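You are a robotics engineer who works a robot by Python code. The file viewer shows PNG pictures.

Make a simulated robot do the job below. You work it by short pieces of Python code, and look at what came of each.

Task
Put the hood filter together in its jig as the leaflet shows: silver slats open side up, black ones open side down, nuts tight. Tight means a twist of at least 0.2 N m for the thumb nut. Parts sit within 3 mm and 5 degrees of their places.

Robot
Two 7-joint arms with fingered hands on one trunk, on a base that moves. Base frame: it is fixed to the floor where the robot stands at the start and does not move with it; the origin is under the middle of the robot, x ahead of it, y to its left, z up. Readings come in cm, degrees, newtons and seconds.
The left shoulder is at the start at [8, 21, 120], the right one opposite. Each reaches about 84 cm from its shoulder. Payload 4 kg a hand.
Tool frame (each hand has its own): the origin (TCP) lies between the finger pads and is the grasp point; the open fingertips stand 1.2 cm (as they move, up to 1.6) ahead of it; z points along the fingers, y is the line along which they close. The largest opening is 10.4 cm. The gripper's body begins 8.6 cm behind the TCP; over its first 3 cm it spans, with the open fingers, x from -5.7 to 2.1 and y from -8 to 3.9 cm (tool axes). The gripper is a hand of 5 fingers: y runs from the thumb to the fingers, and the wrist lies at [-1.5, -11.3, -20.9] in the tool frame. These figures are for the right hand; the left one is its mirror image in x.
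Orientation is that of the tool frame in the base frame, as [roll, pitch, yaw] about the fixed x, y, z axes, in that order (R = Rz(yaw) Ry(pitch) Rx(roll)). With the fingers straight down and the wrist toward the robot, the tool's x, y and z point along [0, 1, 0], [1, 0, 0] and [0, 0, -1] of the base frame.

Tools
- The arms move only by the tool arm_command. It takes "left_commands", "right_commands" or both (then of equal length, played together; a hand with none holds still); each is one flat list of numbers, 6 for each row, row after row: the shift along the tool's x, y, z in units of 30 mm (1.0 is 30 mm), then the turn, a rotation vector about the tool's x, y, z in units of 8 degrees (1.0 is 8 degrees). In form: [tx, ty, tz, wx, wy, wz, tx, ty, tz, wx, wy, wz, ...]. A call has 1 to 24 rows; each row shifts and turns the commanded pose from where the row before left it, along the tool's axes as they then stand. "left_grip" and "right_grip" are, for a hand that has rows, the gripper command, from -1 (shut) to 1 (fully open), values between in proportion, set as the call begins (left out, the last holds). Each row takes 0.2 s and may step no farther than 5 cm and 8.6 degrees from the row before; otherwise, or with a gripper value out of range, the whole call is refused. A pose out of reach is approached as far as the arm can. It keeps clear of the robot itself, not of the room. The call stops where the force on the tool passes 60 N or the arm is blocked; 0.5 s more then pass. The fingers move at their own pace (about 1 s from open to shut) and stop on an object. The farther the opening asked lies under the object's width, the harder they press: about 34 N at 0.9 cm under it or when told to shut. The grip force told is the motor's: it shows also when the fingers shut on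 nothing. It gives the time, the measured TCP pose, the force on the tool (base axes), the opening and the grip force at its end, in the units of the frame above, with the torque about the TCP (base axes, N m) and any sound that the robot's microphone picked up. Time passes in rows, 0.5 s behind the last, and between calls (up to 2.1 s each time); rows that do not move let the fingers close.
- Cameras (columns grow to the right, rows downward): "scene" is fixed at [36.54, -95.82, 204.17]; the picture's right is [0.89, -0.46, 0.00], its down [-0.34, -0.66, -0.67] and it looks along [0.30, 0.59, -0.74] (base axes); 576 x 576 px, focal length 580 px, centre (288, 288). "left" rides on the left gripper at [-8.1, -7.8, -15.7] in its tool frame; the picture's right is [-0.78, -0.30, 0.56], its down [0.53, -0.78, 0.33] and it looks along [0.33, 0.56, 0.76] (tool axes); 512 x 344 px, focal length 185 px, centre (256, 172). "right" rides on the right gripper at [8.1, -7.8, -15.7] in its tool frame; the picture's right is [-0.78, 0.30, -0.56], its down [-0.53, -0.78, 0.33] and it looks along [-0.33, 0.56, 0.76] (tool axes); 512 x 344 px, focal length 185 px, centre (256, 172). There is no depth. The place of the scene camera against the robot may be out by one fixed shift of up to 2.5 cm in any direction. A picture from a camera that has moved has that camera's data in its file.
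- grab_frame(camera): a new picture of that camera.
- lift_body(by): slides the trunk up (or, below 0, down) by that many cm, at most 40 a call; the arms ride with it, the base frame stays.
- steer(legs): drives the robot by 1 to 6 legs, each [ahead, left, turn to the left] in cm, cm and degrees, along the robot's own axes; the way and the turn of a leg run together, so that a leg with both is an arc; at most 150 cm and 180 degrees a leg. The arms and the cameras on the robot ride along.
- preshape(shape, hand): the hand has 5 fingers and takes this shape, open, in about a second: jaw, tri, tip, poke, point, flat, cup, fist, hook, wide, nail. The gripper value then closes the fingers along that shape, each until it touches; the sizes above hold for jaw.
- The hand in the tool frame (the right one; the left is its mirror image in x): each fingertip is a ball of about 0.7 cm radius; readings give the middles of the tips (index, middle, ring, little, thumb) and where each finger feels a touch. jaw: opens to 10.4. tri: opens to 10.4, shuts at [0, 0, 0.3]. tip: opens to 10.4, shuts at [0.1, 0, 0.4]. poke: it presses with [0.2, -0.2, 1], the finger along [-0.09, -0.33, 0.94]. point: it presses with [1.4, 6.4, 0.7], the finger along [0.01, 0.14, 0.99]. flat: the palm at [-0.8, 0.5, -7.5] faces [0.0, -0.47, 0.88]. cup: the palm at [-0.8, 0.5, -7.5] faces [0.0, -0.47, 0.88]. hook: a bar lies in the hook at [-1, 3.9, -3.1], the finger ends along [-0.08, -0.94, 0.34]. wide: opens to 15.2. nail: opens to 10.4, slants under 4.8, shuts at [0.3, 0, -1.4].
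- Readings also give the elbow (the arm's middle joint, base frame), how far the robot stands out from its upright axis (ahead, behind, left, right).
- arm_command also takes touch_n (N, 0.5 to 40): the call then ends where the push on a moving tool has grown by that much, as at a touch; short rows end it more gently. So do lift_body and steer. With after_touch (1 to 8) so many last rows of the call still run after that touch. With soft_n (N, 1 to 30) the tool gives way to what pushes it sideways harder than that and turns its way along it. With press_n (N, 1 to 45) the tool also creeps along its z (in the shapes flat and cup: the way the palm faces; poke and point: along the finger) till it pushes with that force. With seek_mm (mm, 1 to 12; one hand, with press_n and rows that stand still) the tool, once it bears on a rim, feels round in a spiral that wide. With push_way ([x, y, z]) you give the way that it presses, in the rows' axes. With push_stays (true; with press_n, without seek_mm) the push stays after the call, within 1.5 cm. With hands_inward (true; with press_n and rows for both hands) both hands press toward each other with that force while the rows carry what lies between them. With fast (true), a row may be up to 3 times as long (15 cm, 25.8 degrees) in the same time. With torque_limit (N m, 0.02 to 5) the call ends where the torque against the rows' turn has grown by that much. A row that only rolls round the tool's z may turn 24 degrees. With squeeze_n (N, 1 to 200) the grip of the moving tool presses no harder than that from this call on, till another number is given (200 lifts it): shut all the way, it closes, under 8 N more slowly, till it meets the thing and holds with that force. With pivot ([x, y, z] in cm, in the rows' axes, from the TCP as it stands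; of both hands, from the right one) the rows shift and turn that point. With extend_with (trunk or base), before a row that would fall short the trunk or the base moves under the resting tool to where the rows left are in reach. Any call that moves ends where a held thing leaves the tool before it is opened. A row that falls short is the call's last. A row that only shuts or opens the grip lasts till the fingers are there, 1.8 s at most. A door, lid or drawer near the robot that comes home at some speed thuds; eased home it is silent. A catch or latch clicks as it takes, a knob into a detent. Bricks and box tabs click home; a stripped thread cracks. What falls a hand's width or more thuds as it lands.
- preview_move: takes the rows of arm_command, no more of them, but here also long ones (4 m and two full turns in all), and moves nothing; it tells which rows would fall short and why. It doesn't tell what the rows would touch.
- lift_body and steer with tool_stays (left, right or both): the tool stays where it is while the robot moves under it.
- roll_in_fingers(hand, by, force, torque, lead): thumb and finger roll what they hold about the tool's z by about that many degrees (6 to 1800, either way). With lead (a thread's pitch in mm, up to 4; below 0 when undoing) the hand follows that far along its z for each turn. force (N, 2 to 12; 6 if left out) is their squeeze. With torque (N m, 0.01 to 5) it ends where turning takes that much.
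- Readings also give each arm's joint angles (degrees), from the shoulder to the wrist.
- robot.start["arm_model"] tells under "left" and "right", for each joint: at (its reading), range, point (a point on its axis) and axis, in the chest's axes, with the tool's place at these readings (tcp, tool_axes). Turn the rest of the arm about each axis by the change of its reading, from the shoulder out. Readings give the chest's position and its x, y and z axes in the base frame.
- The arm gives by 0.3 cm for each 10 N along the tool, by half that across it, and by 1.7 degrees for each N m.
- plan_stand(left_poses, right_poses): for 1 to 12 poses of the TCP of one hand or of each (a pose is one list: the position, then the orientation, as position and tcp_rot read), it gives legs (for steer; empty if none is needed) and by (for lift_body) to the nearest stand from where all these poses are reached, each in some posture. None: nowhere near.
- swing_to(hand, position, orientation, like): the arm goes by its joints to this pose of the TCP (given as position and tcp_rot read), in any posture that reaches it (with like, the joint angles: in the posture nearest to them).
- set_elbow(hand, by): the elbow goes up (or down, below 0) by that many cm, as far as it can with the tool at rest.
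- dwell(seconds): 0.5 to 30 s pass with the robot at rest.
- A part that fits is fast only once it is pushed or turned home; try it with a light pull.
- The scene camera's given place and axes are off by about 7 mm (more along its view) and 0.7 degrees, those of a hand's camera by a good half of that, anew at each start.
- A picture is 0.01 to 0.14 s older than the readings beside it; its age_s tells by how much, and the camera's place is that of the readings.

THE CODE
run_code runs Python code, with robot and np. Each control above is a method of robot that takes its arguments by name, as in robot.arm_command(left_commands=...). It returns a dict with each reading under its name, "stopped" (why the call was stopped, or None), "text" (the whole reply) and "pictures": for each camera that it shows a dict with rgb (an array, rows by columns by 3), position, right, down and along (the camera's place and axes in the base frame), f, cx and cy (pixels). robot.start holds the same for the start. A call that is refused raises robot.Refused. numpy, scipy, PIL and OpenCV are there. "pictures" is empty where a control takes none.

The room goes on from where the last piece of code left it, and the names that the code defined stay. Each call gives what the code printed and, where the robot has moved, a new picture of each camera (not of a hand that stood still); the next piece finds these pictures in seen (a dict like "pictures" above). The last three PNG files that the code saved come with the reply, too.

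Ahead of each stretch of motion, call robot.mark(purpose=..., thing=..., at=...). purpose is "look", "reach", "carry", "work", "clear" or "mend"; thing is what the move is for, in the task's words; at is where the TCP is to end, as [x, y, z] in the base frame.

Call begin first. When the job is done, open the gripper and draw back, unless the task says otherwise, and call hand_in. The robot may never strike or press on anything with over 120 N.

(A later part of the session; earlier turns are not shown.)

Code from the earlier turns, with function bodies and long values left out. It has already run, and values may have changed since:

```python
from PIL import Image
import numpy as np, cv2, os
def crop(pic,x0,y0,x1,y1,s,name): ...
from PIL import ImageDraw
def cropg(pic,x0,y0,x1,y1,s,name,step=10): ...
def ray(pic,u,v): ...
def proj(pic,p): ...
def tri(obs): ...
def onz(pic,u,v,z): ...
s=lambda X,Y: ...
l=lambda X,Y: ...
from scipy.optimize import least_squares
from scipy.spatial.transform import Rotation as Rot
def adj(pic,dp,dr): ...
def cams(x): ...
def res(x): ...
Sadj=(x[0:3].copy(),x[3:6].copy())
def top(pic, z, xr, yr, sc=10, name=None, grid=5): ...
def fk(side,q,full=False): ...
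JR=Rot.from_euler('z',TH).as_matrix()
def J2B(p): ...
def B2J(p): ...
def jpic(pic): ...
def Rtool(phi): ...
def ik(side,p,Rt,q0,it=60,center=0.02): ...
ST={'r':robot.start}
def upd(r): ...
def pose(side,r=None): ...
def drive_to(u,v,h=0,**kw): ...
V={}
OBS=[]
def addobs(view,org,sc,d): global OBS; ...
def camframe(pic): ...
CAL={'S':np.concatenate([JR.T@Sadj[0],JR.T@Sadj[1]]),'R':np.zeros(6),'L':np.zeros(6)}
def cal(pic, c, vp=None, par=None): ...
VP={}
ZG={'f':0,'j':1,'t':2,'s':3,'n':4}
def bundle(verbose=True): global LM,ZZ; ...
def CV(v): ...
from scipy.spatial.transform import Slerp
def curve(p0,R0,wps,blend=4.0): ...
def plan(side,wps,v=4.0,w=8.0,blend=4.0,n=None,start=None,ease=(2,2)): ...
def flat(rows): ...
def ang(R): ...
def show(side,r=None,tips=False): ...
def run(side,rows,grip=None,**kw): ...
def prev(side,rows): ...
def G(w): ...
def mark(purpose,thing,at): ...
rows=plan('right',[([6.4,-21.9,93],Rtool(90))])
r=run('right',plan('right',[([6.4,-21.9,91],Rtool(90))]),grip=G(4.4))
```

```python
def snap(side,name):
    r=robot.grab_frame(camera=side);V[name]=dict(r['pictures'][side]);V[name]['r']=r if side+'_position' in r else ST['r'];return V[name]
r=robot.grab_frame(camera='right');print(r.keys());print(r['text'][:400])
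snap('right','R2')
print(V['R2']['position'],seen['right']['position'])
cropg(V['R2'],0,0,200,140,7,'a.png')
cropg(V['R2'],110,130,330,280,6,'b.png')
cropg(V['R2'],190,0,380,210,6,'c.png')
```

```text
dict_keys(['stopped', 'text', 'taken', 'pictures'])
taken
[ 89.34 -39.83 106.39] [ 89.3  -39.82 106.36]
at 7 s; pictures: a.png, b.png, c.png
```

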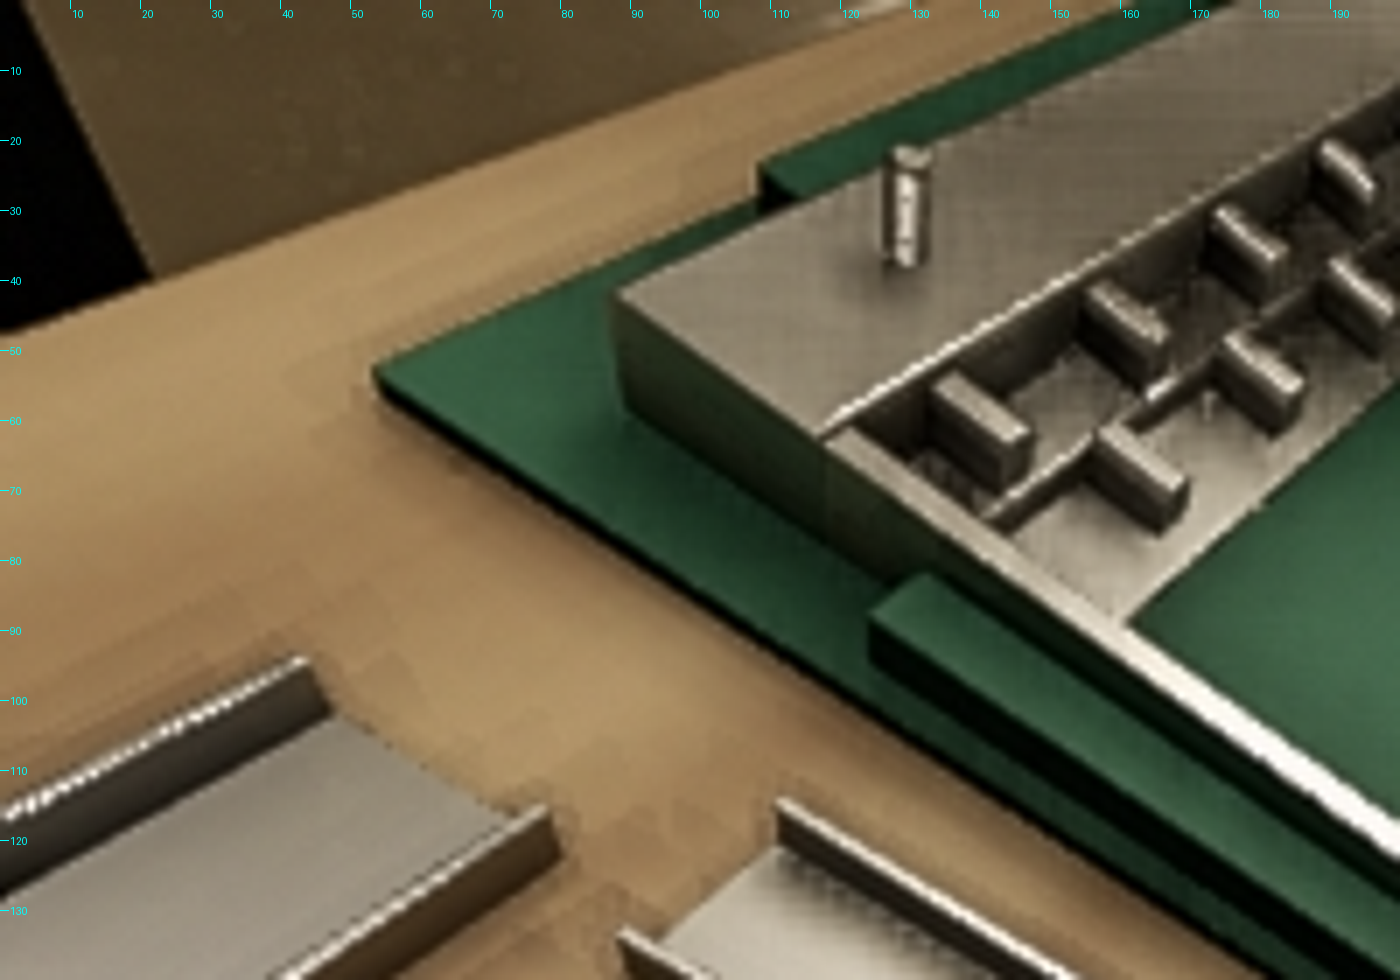

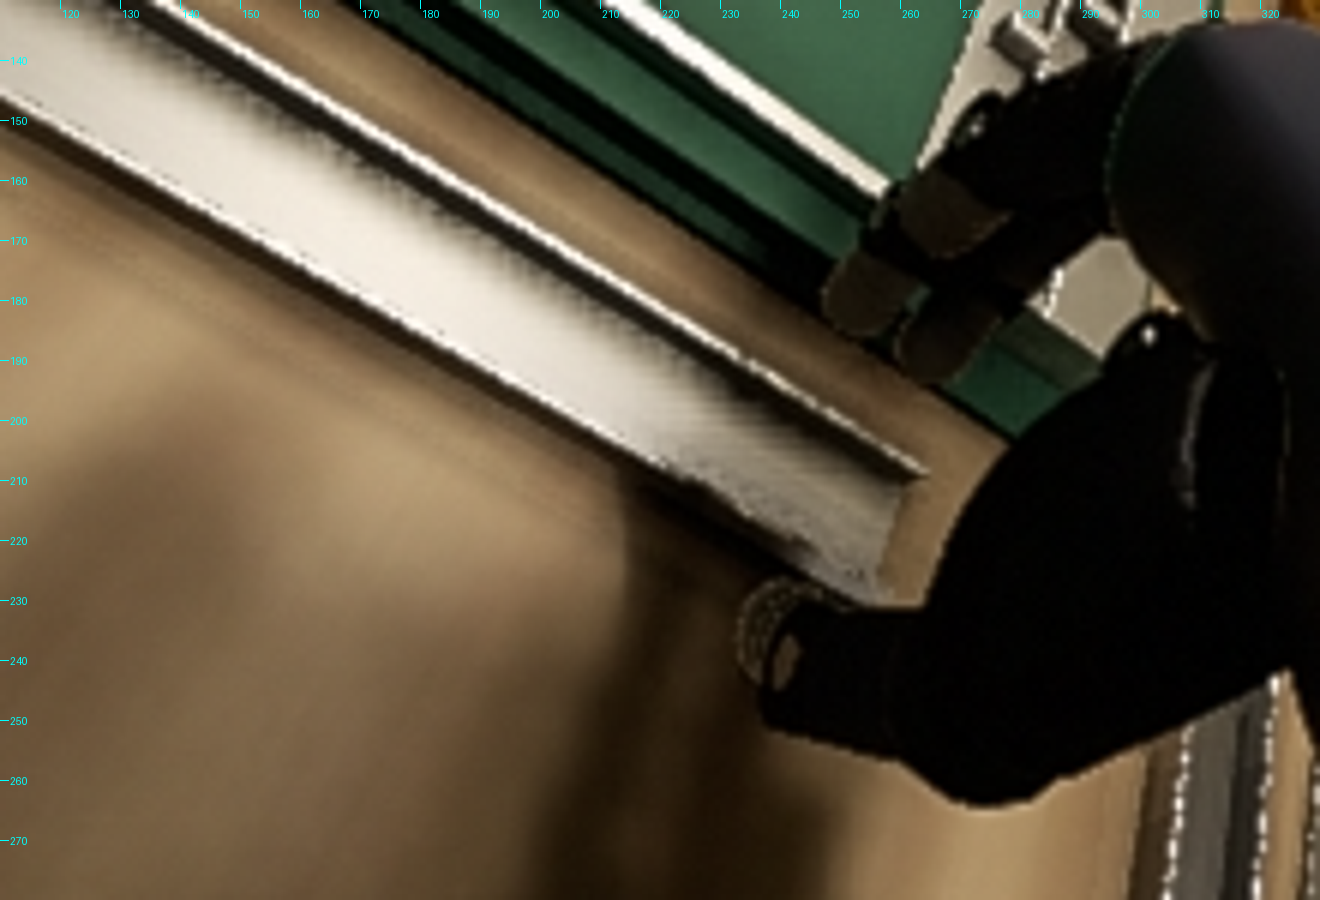

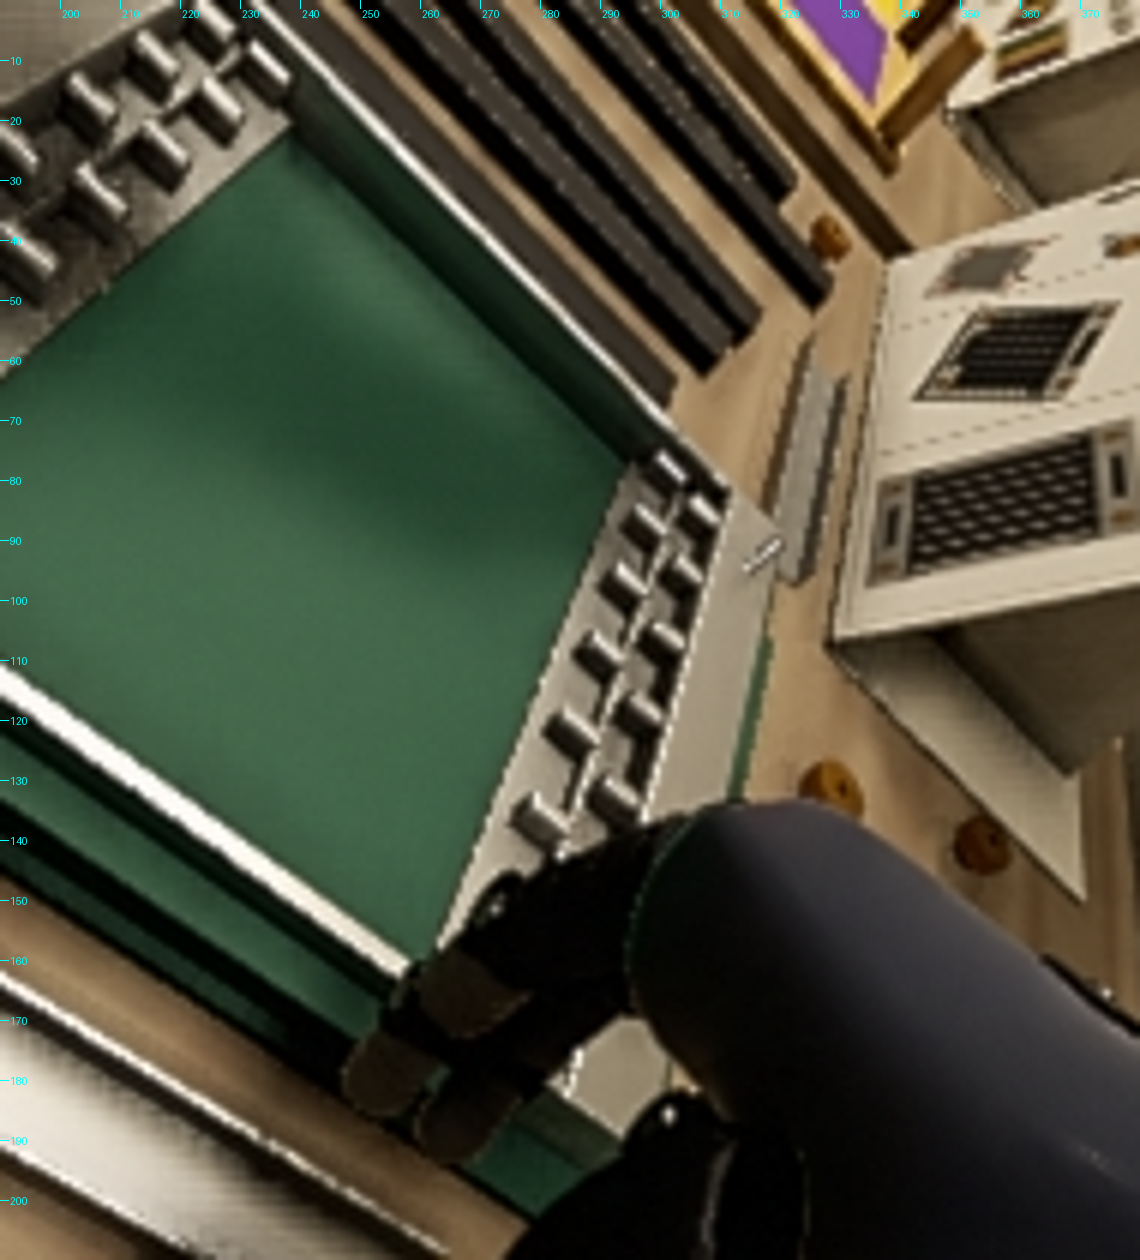

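```python
print(np.abs(seen['right']['rgb'].astype(int)-V['R2']['rgb']).mean())
cropg(V['R2'],0,0,512,344,2.6,'a.png',20)
addobs('R2',(0,0),7,{'fNR':(613,292),'jNR':(373,370),'sNR':(907,153)})
addobs('R2',(190,0),6,{'n1':(843,789),'fFL':(781,520),'sFL':(777,545)})
bundle()
```

```text
9.459465085998062
cost 48.787459027273144 z [87.37 85.16 85.02 88.87 86.01] [0.29 0.3  0.31 0.29 0.3 ]
{'S': array([ 1.04,  1.46, -0.81,  0.19, -0.36,  0.26]), 'R': array([ 0.15,  0.28,  0.65,  0.  , -0.63,  0.06]), 'L': array([-0.07, -0.09, -0.36,  0.11, -0.  ,  0.12])} [0.17 0.16 0.23 0.15 0.14 0.14 0.19 0.18 0.26 0.15 0.17 0.16]
{'L0': array([ 0.03, -0.01,  0.01, -0.02, -0.01,  0.01]), 'L1': array([-0.04, -0.  ,  0.02,  0.02,  0.01, -0.04]), 'R0': array([-0.02,  0.01,  0.04,  0.11, -0.05, -0.01]), 'R1': array([ 0.01, -0.02, -0.03, -0.05,  0.02,  0.03]), 'R2': array([ 0.02,  0.02, -0.04, -0.03, -0.01, -0.01])}
fFL [13.96 14.63 87.38]; fFR [ 14.05 -14.57  87.37]; fNL [-14.85  14.72  87.37]; fNR [-14.87 -14.48  87.37]; jFL [16.06 16.53 85.16]; jFR [ 15.86 -16.45  85.16]; jNL [-16.83  16.61  85.15]; jNR [-16.88 -16.35  85.16]; n1 [20.56  6.35 86.01]; n2 [20.28  0.63 86.01]; sFL [12.87 10.49 88.86]; sNL [-13.63  10.63  88.87]; sNR [-13.74 -10.26  88.87]; t1FL [29.98  5.11 85.02]; t1FR [ 29.55 -24.09  85.02]; t1NL [25.24  5.23 85.02]; t1NR [ 24.88 -24.01  85.02]; t1hL [27.7   1.12 85.03]; t1hR [ 27.57 -19.94  85.02]; t2FL [ 19.   -30.01  85.02]; t2FR [ 20.15 -34.55  85.02]; t2NL [ -9.13 -37.4   85.02]; t2NR [ -7.84 -42.17  85.02]; t2hF [ 15.78 -33.21  85.03]; t2hN [ -4.54 -38.65  85.03]; 
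rms 0.30010351538214924 [(('R0', 'fFR'), array([ 0.22, -1.1 ])), (('R0', 't2hF'), array([-1.13,  0.59])), (('R2', 'fFL'), array([-0.25,  1.65]))]
at 7 s; pictures: a.png
```

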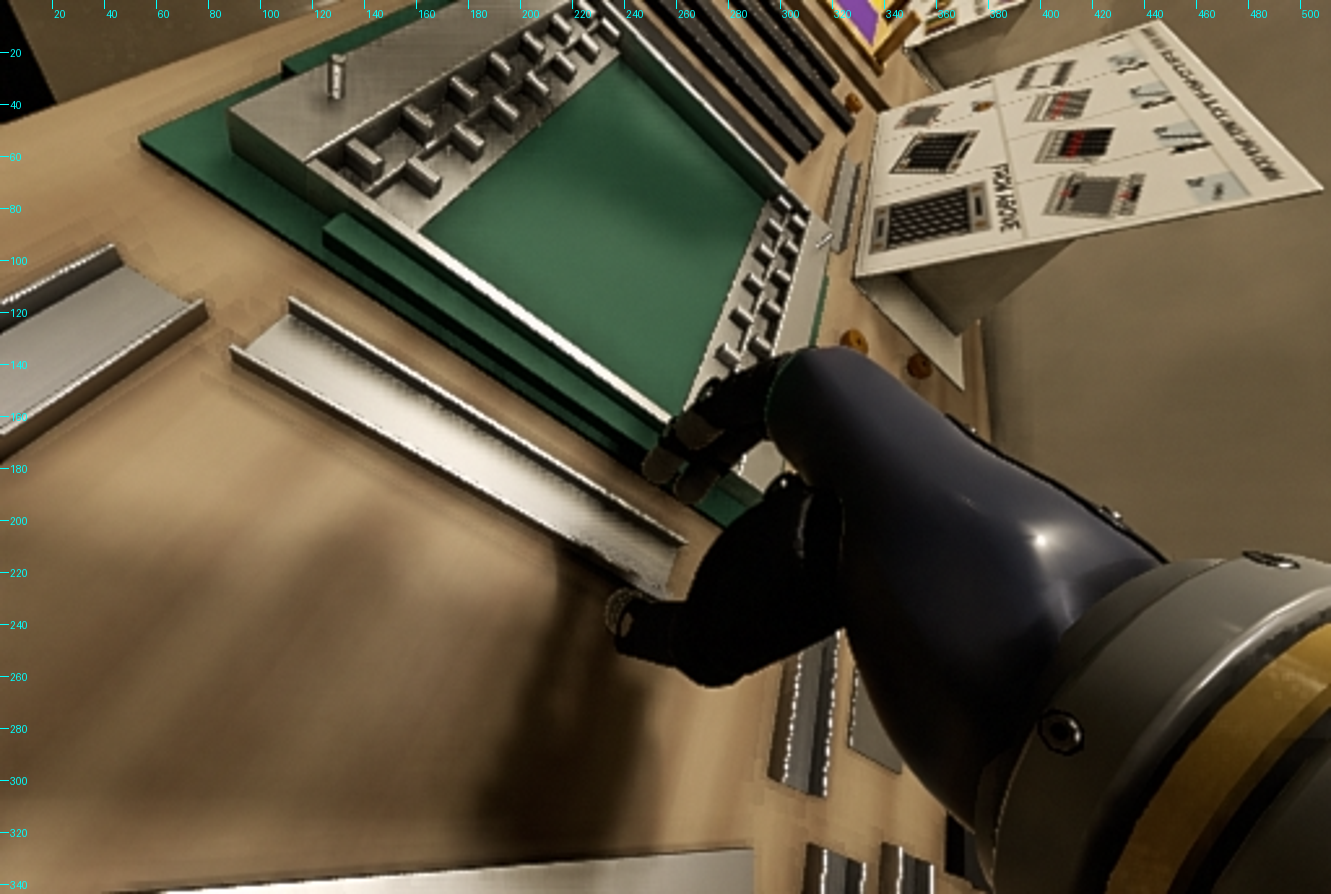

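```python
a=seen['right']['rgb'];b=V['R2']['rgb'];c=snap('right','tmp')['rgb']
Image.fromarray(np.concatenate([np.concatenate([a,b],1),np.concatenate([c,np.abs(a.astype(int)-b).clip(0,85).astype('u1')*3],1)],0)).resize((1434,963)).save('a.png')
print(seen['right']['age_s'],V['R2']['age_s'],np.abs(c.astype(int)-b).mean(),V['tmp']['position'])
```

```text
0.025 0.025 1.418704957000969 [ 89.34 -39.83 106.39]
at 7 s; pictures: a.png
```

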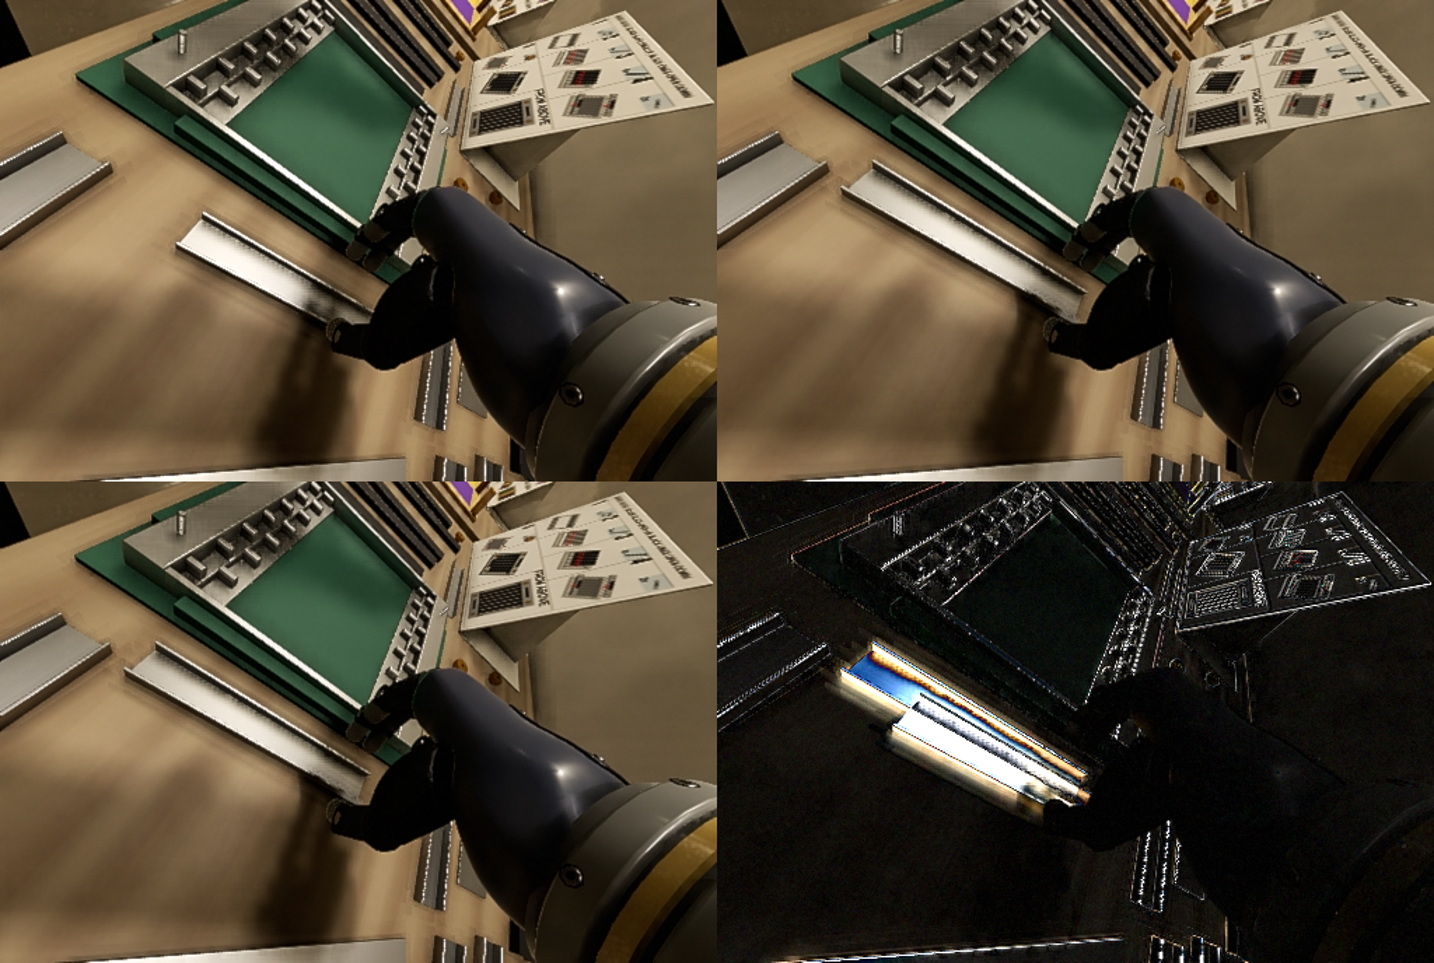

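```python
snap('scene','S2')
a=V['S1']['rgb'];b=V['S2']['rgb']
Image.fromarray(np.concatenate([b,np.abs(a.astype(int)-b).clip(0,85).astype('u1')*3],1)).save('a.png')
top(CV('R2'),85.7,(-18,20),(-32,-8),30,'b.png',grid=2)
c=CV('R2')
for nm,(X,Y) in {'S4 near-left top':(779,800),'S4 near-right top':(620,931),'S7 a top':(303,657),'S7 b top':(547,806)}.items():print(nm,onz(c,X/7,Y/7,85.7))
print('far-left top',onz(c,110+930/6,130+471/6,85.7))
def height(c,lo,hi,z0):
    p=onz(c,*lo,z0)
    so=least_squares(lambda h:proj(c,p+[0,0,h[0]])-hi,[1.]);return p,so.x[0],so.fun
print('S7 wall',height(c,(562/7,858/7),(550/7,810/7),84.85))
print('S7 wall inner',height(c,(333/7,714/7),(310/7,662/7),84.95))
print('S4 wall inner',height(c,(779/7,845/7),(777/7,803/7),84.95))
print('jig plate',height(c,(380/7,393/7),(373/7,370/7),84.85))
print('frame',height(c,(626/7,403/7),(613/7,292/7),85.16))
print('stud',height(c,(905/7,258/7),(907/7,153/7),87.37))
print('low tooth',height(c,(1165/7,534/7),(1170/7,495/7),85.3))
p,R=pose('right')
for t in ST['r']['right_fingertips']:print(proj(c,p+R@t))
```

```text
S4 near-left top [ -9.51 -18.95  85.7 ]
S4 near-right top [ -9.49 -21.79  85.7 ]
S7 a top [-13.96 -20.74  85.7 ]
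S7 b top [-11.13 -20.81  85.7 ]
far-left top [ 10.53 -18.81  85.7 ]
S7 wall (array([-10.95, -20.98,  84.85]), np.float64(1.1207003456504947), array([-0.47,  0.15]))
S7 wall inner (array([-13.72, -20.88,  84.95]), np.float64(0.997872171646612), array([-0.33,  0.16]))
S4 wall inner (array([ -9.38, -19.19,  84.95]), np.float64(1.0723000477836946), array([-0.23,  0.02]))
jig plate (array([-16.83, -16.4 ,  84.85]), np.float64(0.38741052169653073), array([-0.12,  0.04]))
frame (array([-15.1 , -14.35,  85.16]), np.float64(1.9118365308630585), array([-0.84,  0.14]))
stud (array([-13.56, -10.49,  87.37]), np.float64(1.7476857760095164), array([0.15, 0.  ]))
low tooth (array([-9.09, -9.92, 85.3 ]), np.float64(0.9330334076289969), array([0.63, 0.15]))
[255.39 178.27]
[267.22 187.01]
[316.83 215.37]
[333.47 220.29]
[243.7  235.08]
at 7 s; pictures: a.png, b.png
```

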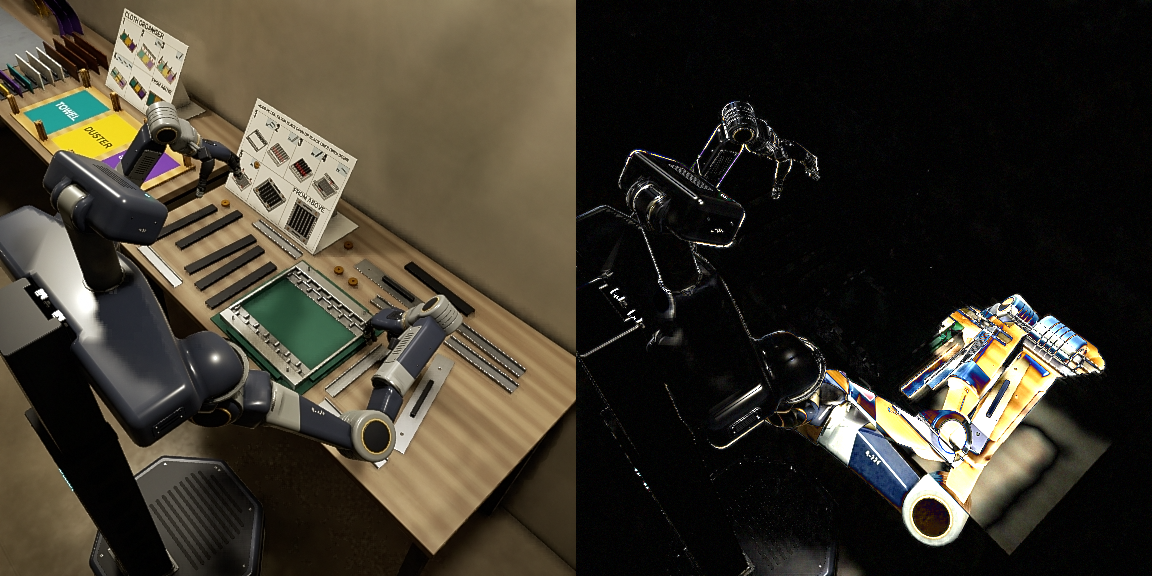

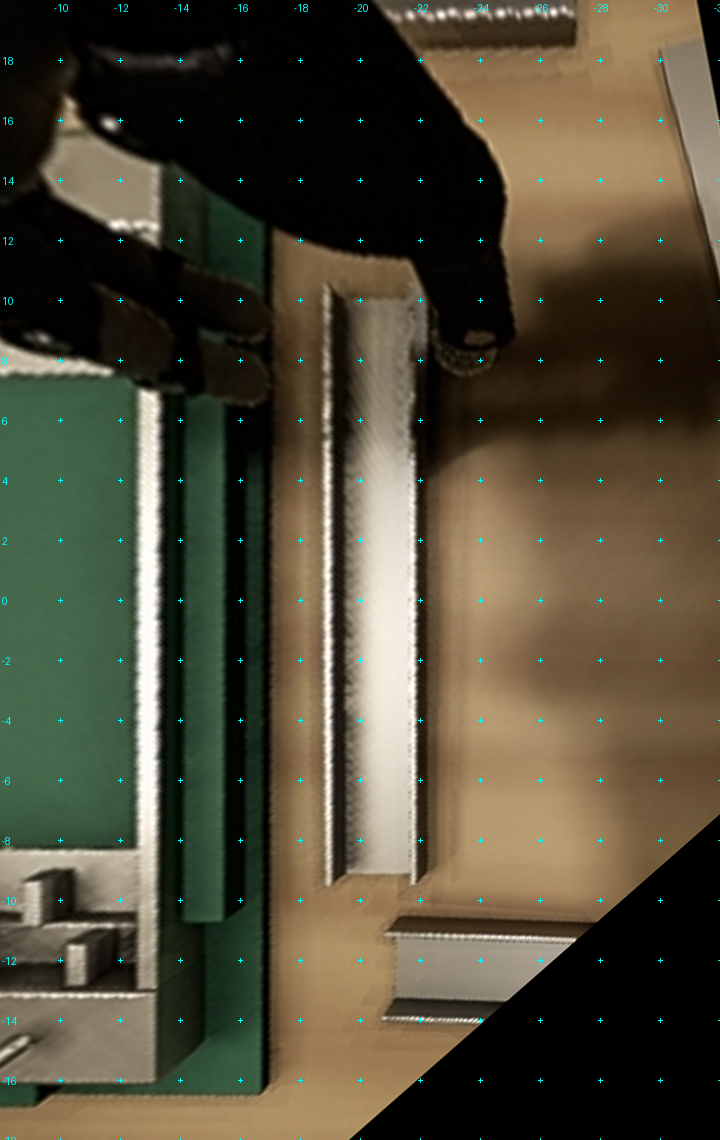

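```python
import time
FM=dict(cu=-0.43,cv=0.07,yaw=0.0,z0=85.2,au=14.43,av=14.6,H=2.15,Hs=2.0,ub=11.65,us=10.2,ul=8.0,h1=0.15,h2=0.75,tw=0.36,th=0.65,tg=0.25,tl=1.5,ju=16.43,jv=16.5,jt=0.35)
def F2J(p,m=None):
    m=m or FM;return np.asarray(p,float)@Rot.from_euler('z',m['yaw'],degrees=True).as_matrix().T+[m['cu'],m['cv'],m['z0']]
def frame_lines(m=None,teeth=True):
    m=m or FM;Ls=[];av=m['av'];iv=14.0
    for s_ in(1,-1):
        for u,z,w in((m['au'],m['H'],av),(m['ub'],m['H'],av),(m['ub'],m['h2'],iv),(m['us'],m['h2'],iv),(m['us'],m['h1'],iv),(m['ul'],m['h1'],iv),(m['ju'],0,m['jv'])):Ls.append([[s_*u,-w,z],[s_*u,w,z]])
        for v,z,w in((av,m['Hs'],m['ub']),(iv,m['Hs'],m['ub']),(av,0,m['au']),(iv,0,m['ul']),(m['jv'],0,m['ju'])):Ls.append([[-w,s_*v,z],[w,s_*v,z]])
        for t in(1,-1):
            Ls.append([[s_*m['ub'],t*av,m['H']],[s_*m['au'],t*av,m['H']]]);Ls.append([[s_*m['au'],t*av,0],[s_*m['au'],t*av,m['H']]])
            Ls.append([[s_*13.25,t*10.5,m['H']],[s_*13.25,t*10.5,m['H']+1.6]])
        if teeth:
            for vs,u1,z in((np.arange(-14,15,4),m['us'],m['h1']),(np.arange(-12,13,4),m['ub'],m['h2'])):
                for v in vs:
                    u0=u1-m['tl'];pr=[[v-m['tw'],z],[v-m['tw'],z+m['th']],[v,z+m['th']+m['tg']],[v+m['tw'],z+m['th']],[v+m['tw'],z]]
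                    for a,b in zip(pr,pr[1:]):Ls.append([[s_*u0]+a,[s_*u0]+b])
                    Ls.append([[s_*u0]+pr[2],[s_*u1]+pr[2]])
    return F2J(np.array(Ls),m)
def over(c,sets,box,sc,name=None,gam=1.0,step=10):
    x0,y0,x1,y1=box;rgb=c['rgb']
    if gam!=1:rgb=(255*(rgb/255.)**gam).astype('u1')
    im=Image.fromarray(rgb).crop(box).resize((int((x1-x0)*sc),int((y1-y0)*sc)),Image.BICUBIC);d=ImageDraw.Draw(im)
    for Ls,col in sets:
        for a,b in Ls:
            if min((a-c['position'])@c['along'],(b-c['position'])@c['along'])<1:continue
            q=(proj(c,[a,b])-[x0,y0])*sc;d.line([tuple(q[0]),tuple(q[1])],fill=col)
    for x in range((x0//step+1)*step,x1,step):
        d.line([((x-x0)*sc,0),((x-x0)*sc,8)],fill=(0,255,255)); d.text(((x-x0)*sc+2,8),str(x),fill=(0,255,255))
    for y in range((y0//step+1)*step,y1,step):
        d.line([(0,(y-y0)*sc),(8,(y-y0)*sc)],fill=(0,255,255)); d.text((10,(y-y0)*sc-5),str(y),fill=(0,255,255))
    if name:im.save(name)
    return im
over(CV('R2'),[(frame_lines(),(255,0,0))],(80,10,210,105),10,'a.png')
over(CV('L1'),[(frame_lines(),(255,0,0))],(405,180,512,280),10,'b.png')
over(CV('R2'),[(frame_lines(),(255,0,0))],(250,60,330,165),10,'c.png')
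```

```text
at 7 s; pictures: a.png, b.png, c.png
```

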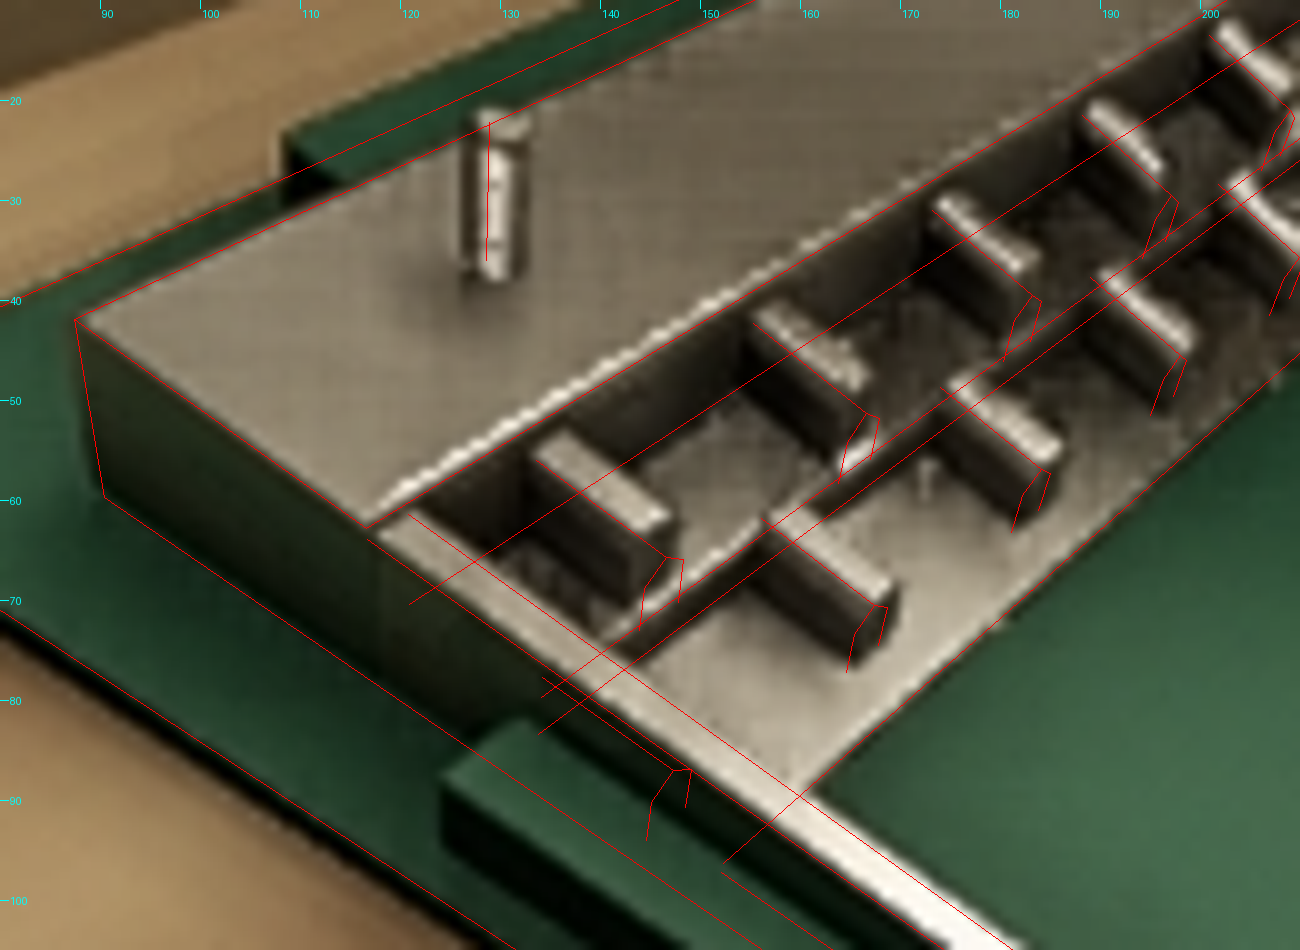

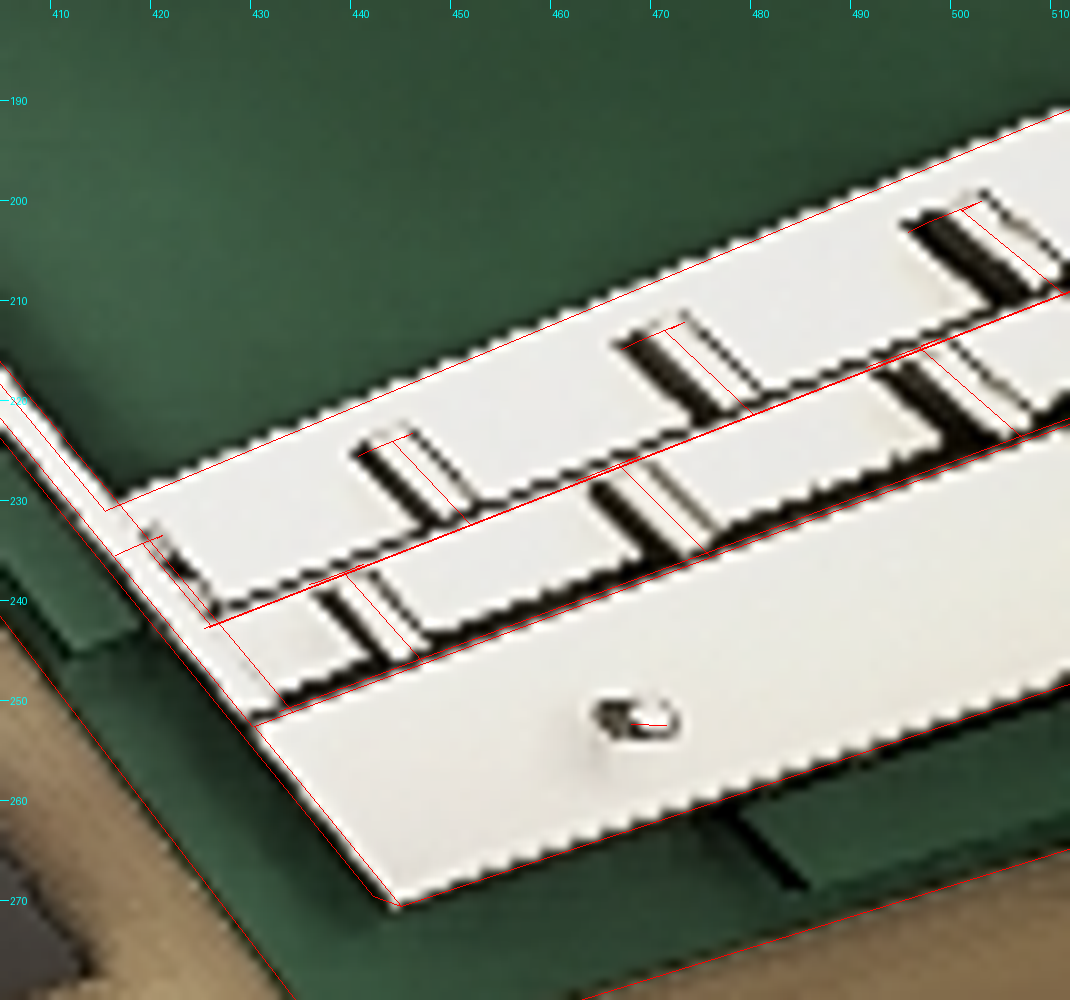

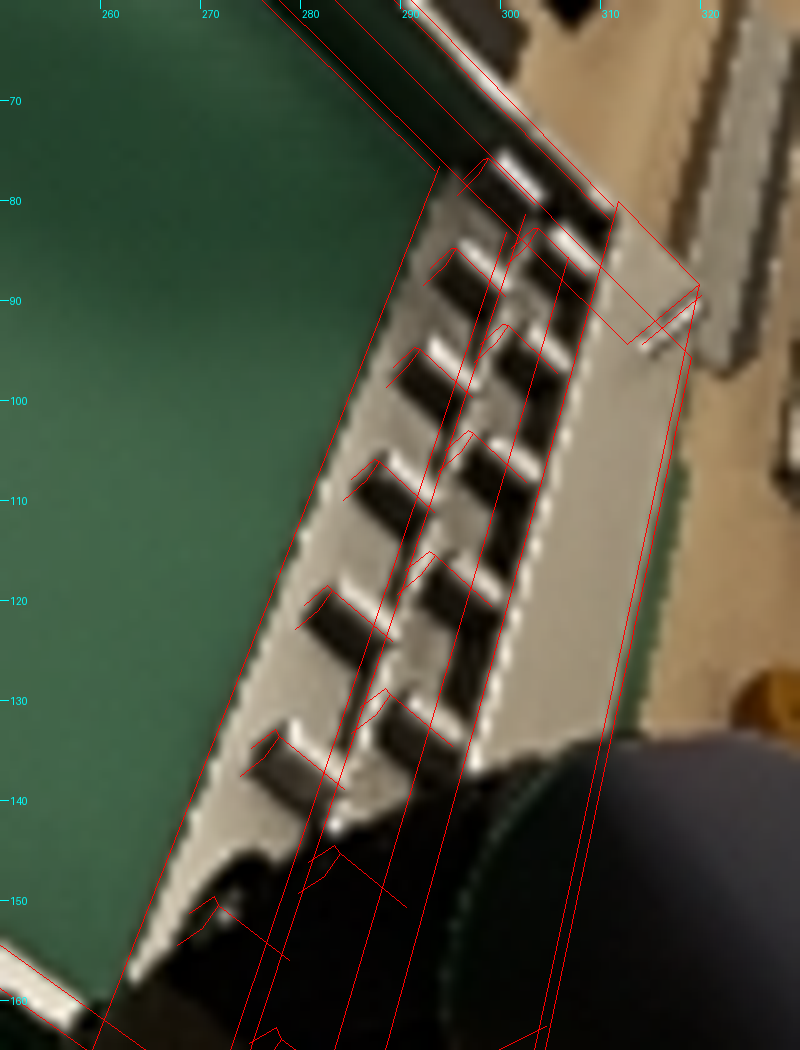

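```python
FM.update(h2=0.85,h1=0.2,th=0.78,tg=0.17,tw=0.35,tt=0.18,tl=1.5,tl2=1.25,ub=11.65,us=10.15,H=2.1,Hs=1.97,z0=85.25)
def frame_lines(m=None,teeth=True):
    m=m or FM;Ls=[];av=m['av'];iv=14.0
    for s_ in(1,-1):
        for u,z,w in((m['au'],m['H'],av),(m['ub'],m['H'],av),(m['ub'],m['h2'],iv),(m['us'],m['h2'],iv),(m['us'],m['h1'],iv),(m['ul'],m['h1'],iv),(m['ju'],0,m['jv'])):Ls.append([[s_*u,-w,z],[s_*u,w,z]])
        for v,z,w in((av,m['Hs'],m['ub']),(iv,m['Hs'],m['ub']),(av,0,m['au']),(iv,0,m['ul']),(m['jv'],0,m['ju'])):Ls.append([[-w,s_*v,z],[w,s_*v,z]])
        for t in(1,-1):
            Ls.append([[s_*m['ub'],t*av,m['H']],[s_*m['au'],t*av,m['H']]]);Ls.append([[s_*m['au'],t*av,0],[s_*m['au'],t*av,m['H']]])
            Ls.append([[s_*13.25,t*10.45,m['H']],[s_*13.25,t*10.45,m['H']+1.6]])
        if teeth:
            for vs,u1,z,tl in((np.arange(-14,15,4),m['us'],m['h1'],m['tl']),(np.arange(-12,13,4),m['ub'],m['h2'],m['tl2'])):
                for v in vs:
                    u0=u1-tl;zt=z+m['th']+m['tg'];pr=[[v-m['tw'],z],[v-m['tw'],z+m['th']],[v-m['tt'],zt],[v+m['tt'],zt],[v+m['tw'],z+m['th']],[v+m['tw'],z]]
                    for a,b in zip(pr,pr[1:]):Ls.append([[s_*u0]+a,[s_*u0]+b])
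                    for k in(2,3):Ls.append([[s_*u0]+pr[k],[s_*u1]+pr[k]])
    return F2J(np.array(Ls),m)
a=over(CV('R2'),[],(125,35,195,85),18,gam=0.7);b=over(CV('R2'),[(frame_lines(),(255,0,0))],(125,35,195,85),18,gam=0.7)
a.save('a.png');b.save('b.png')
over(CV('R1'),[(frame_lines(),(255,0,0))],(0,55,95,125),12,'c.png',gam=0.7)
```

```text
at 7 s; pictures: a.png, b.png, c.png
```

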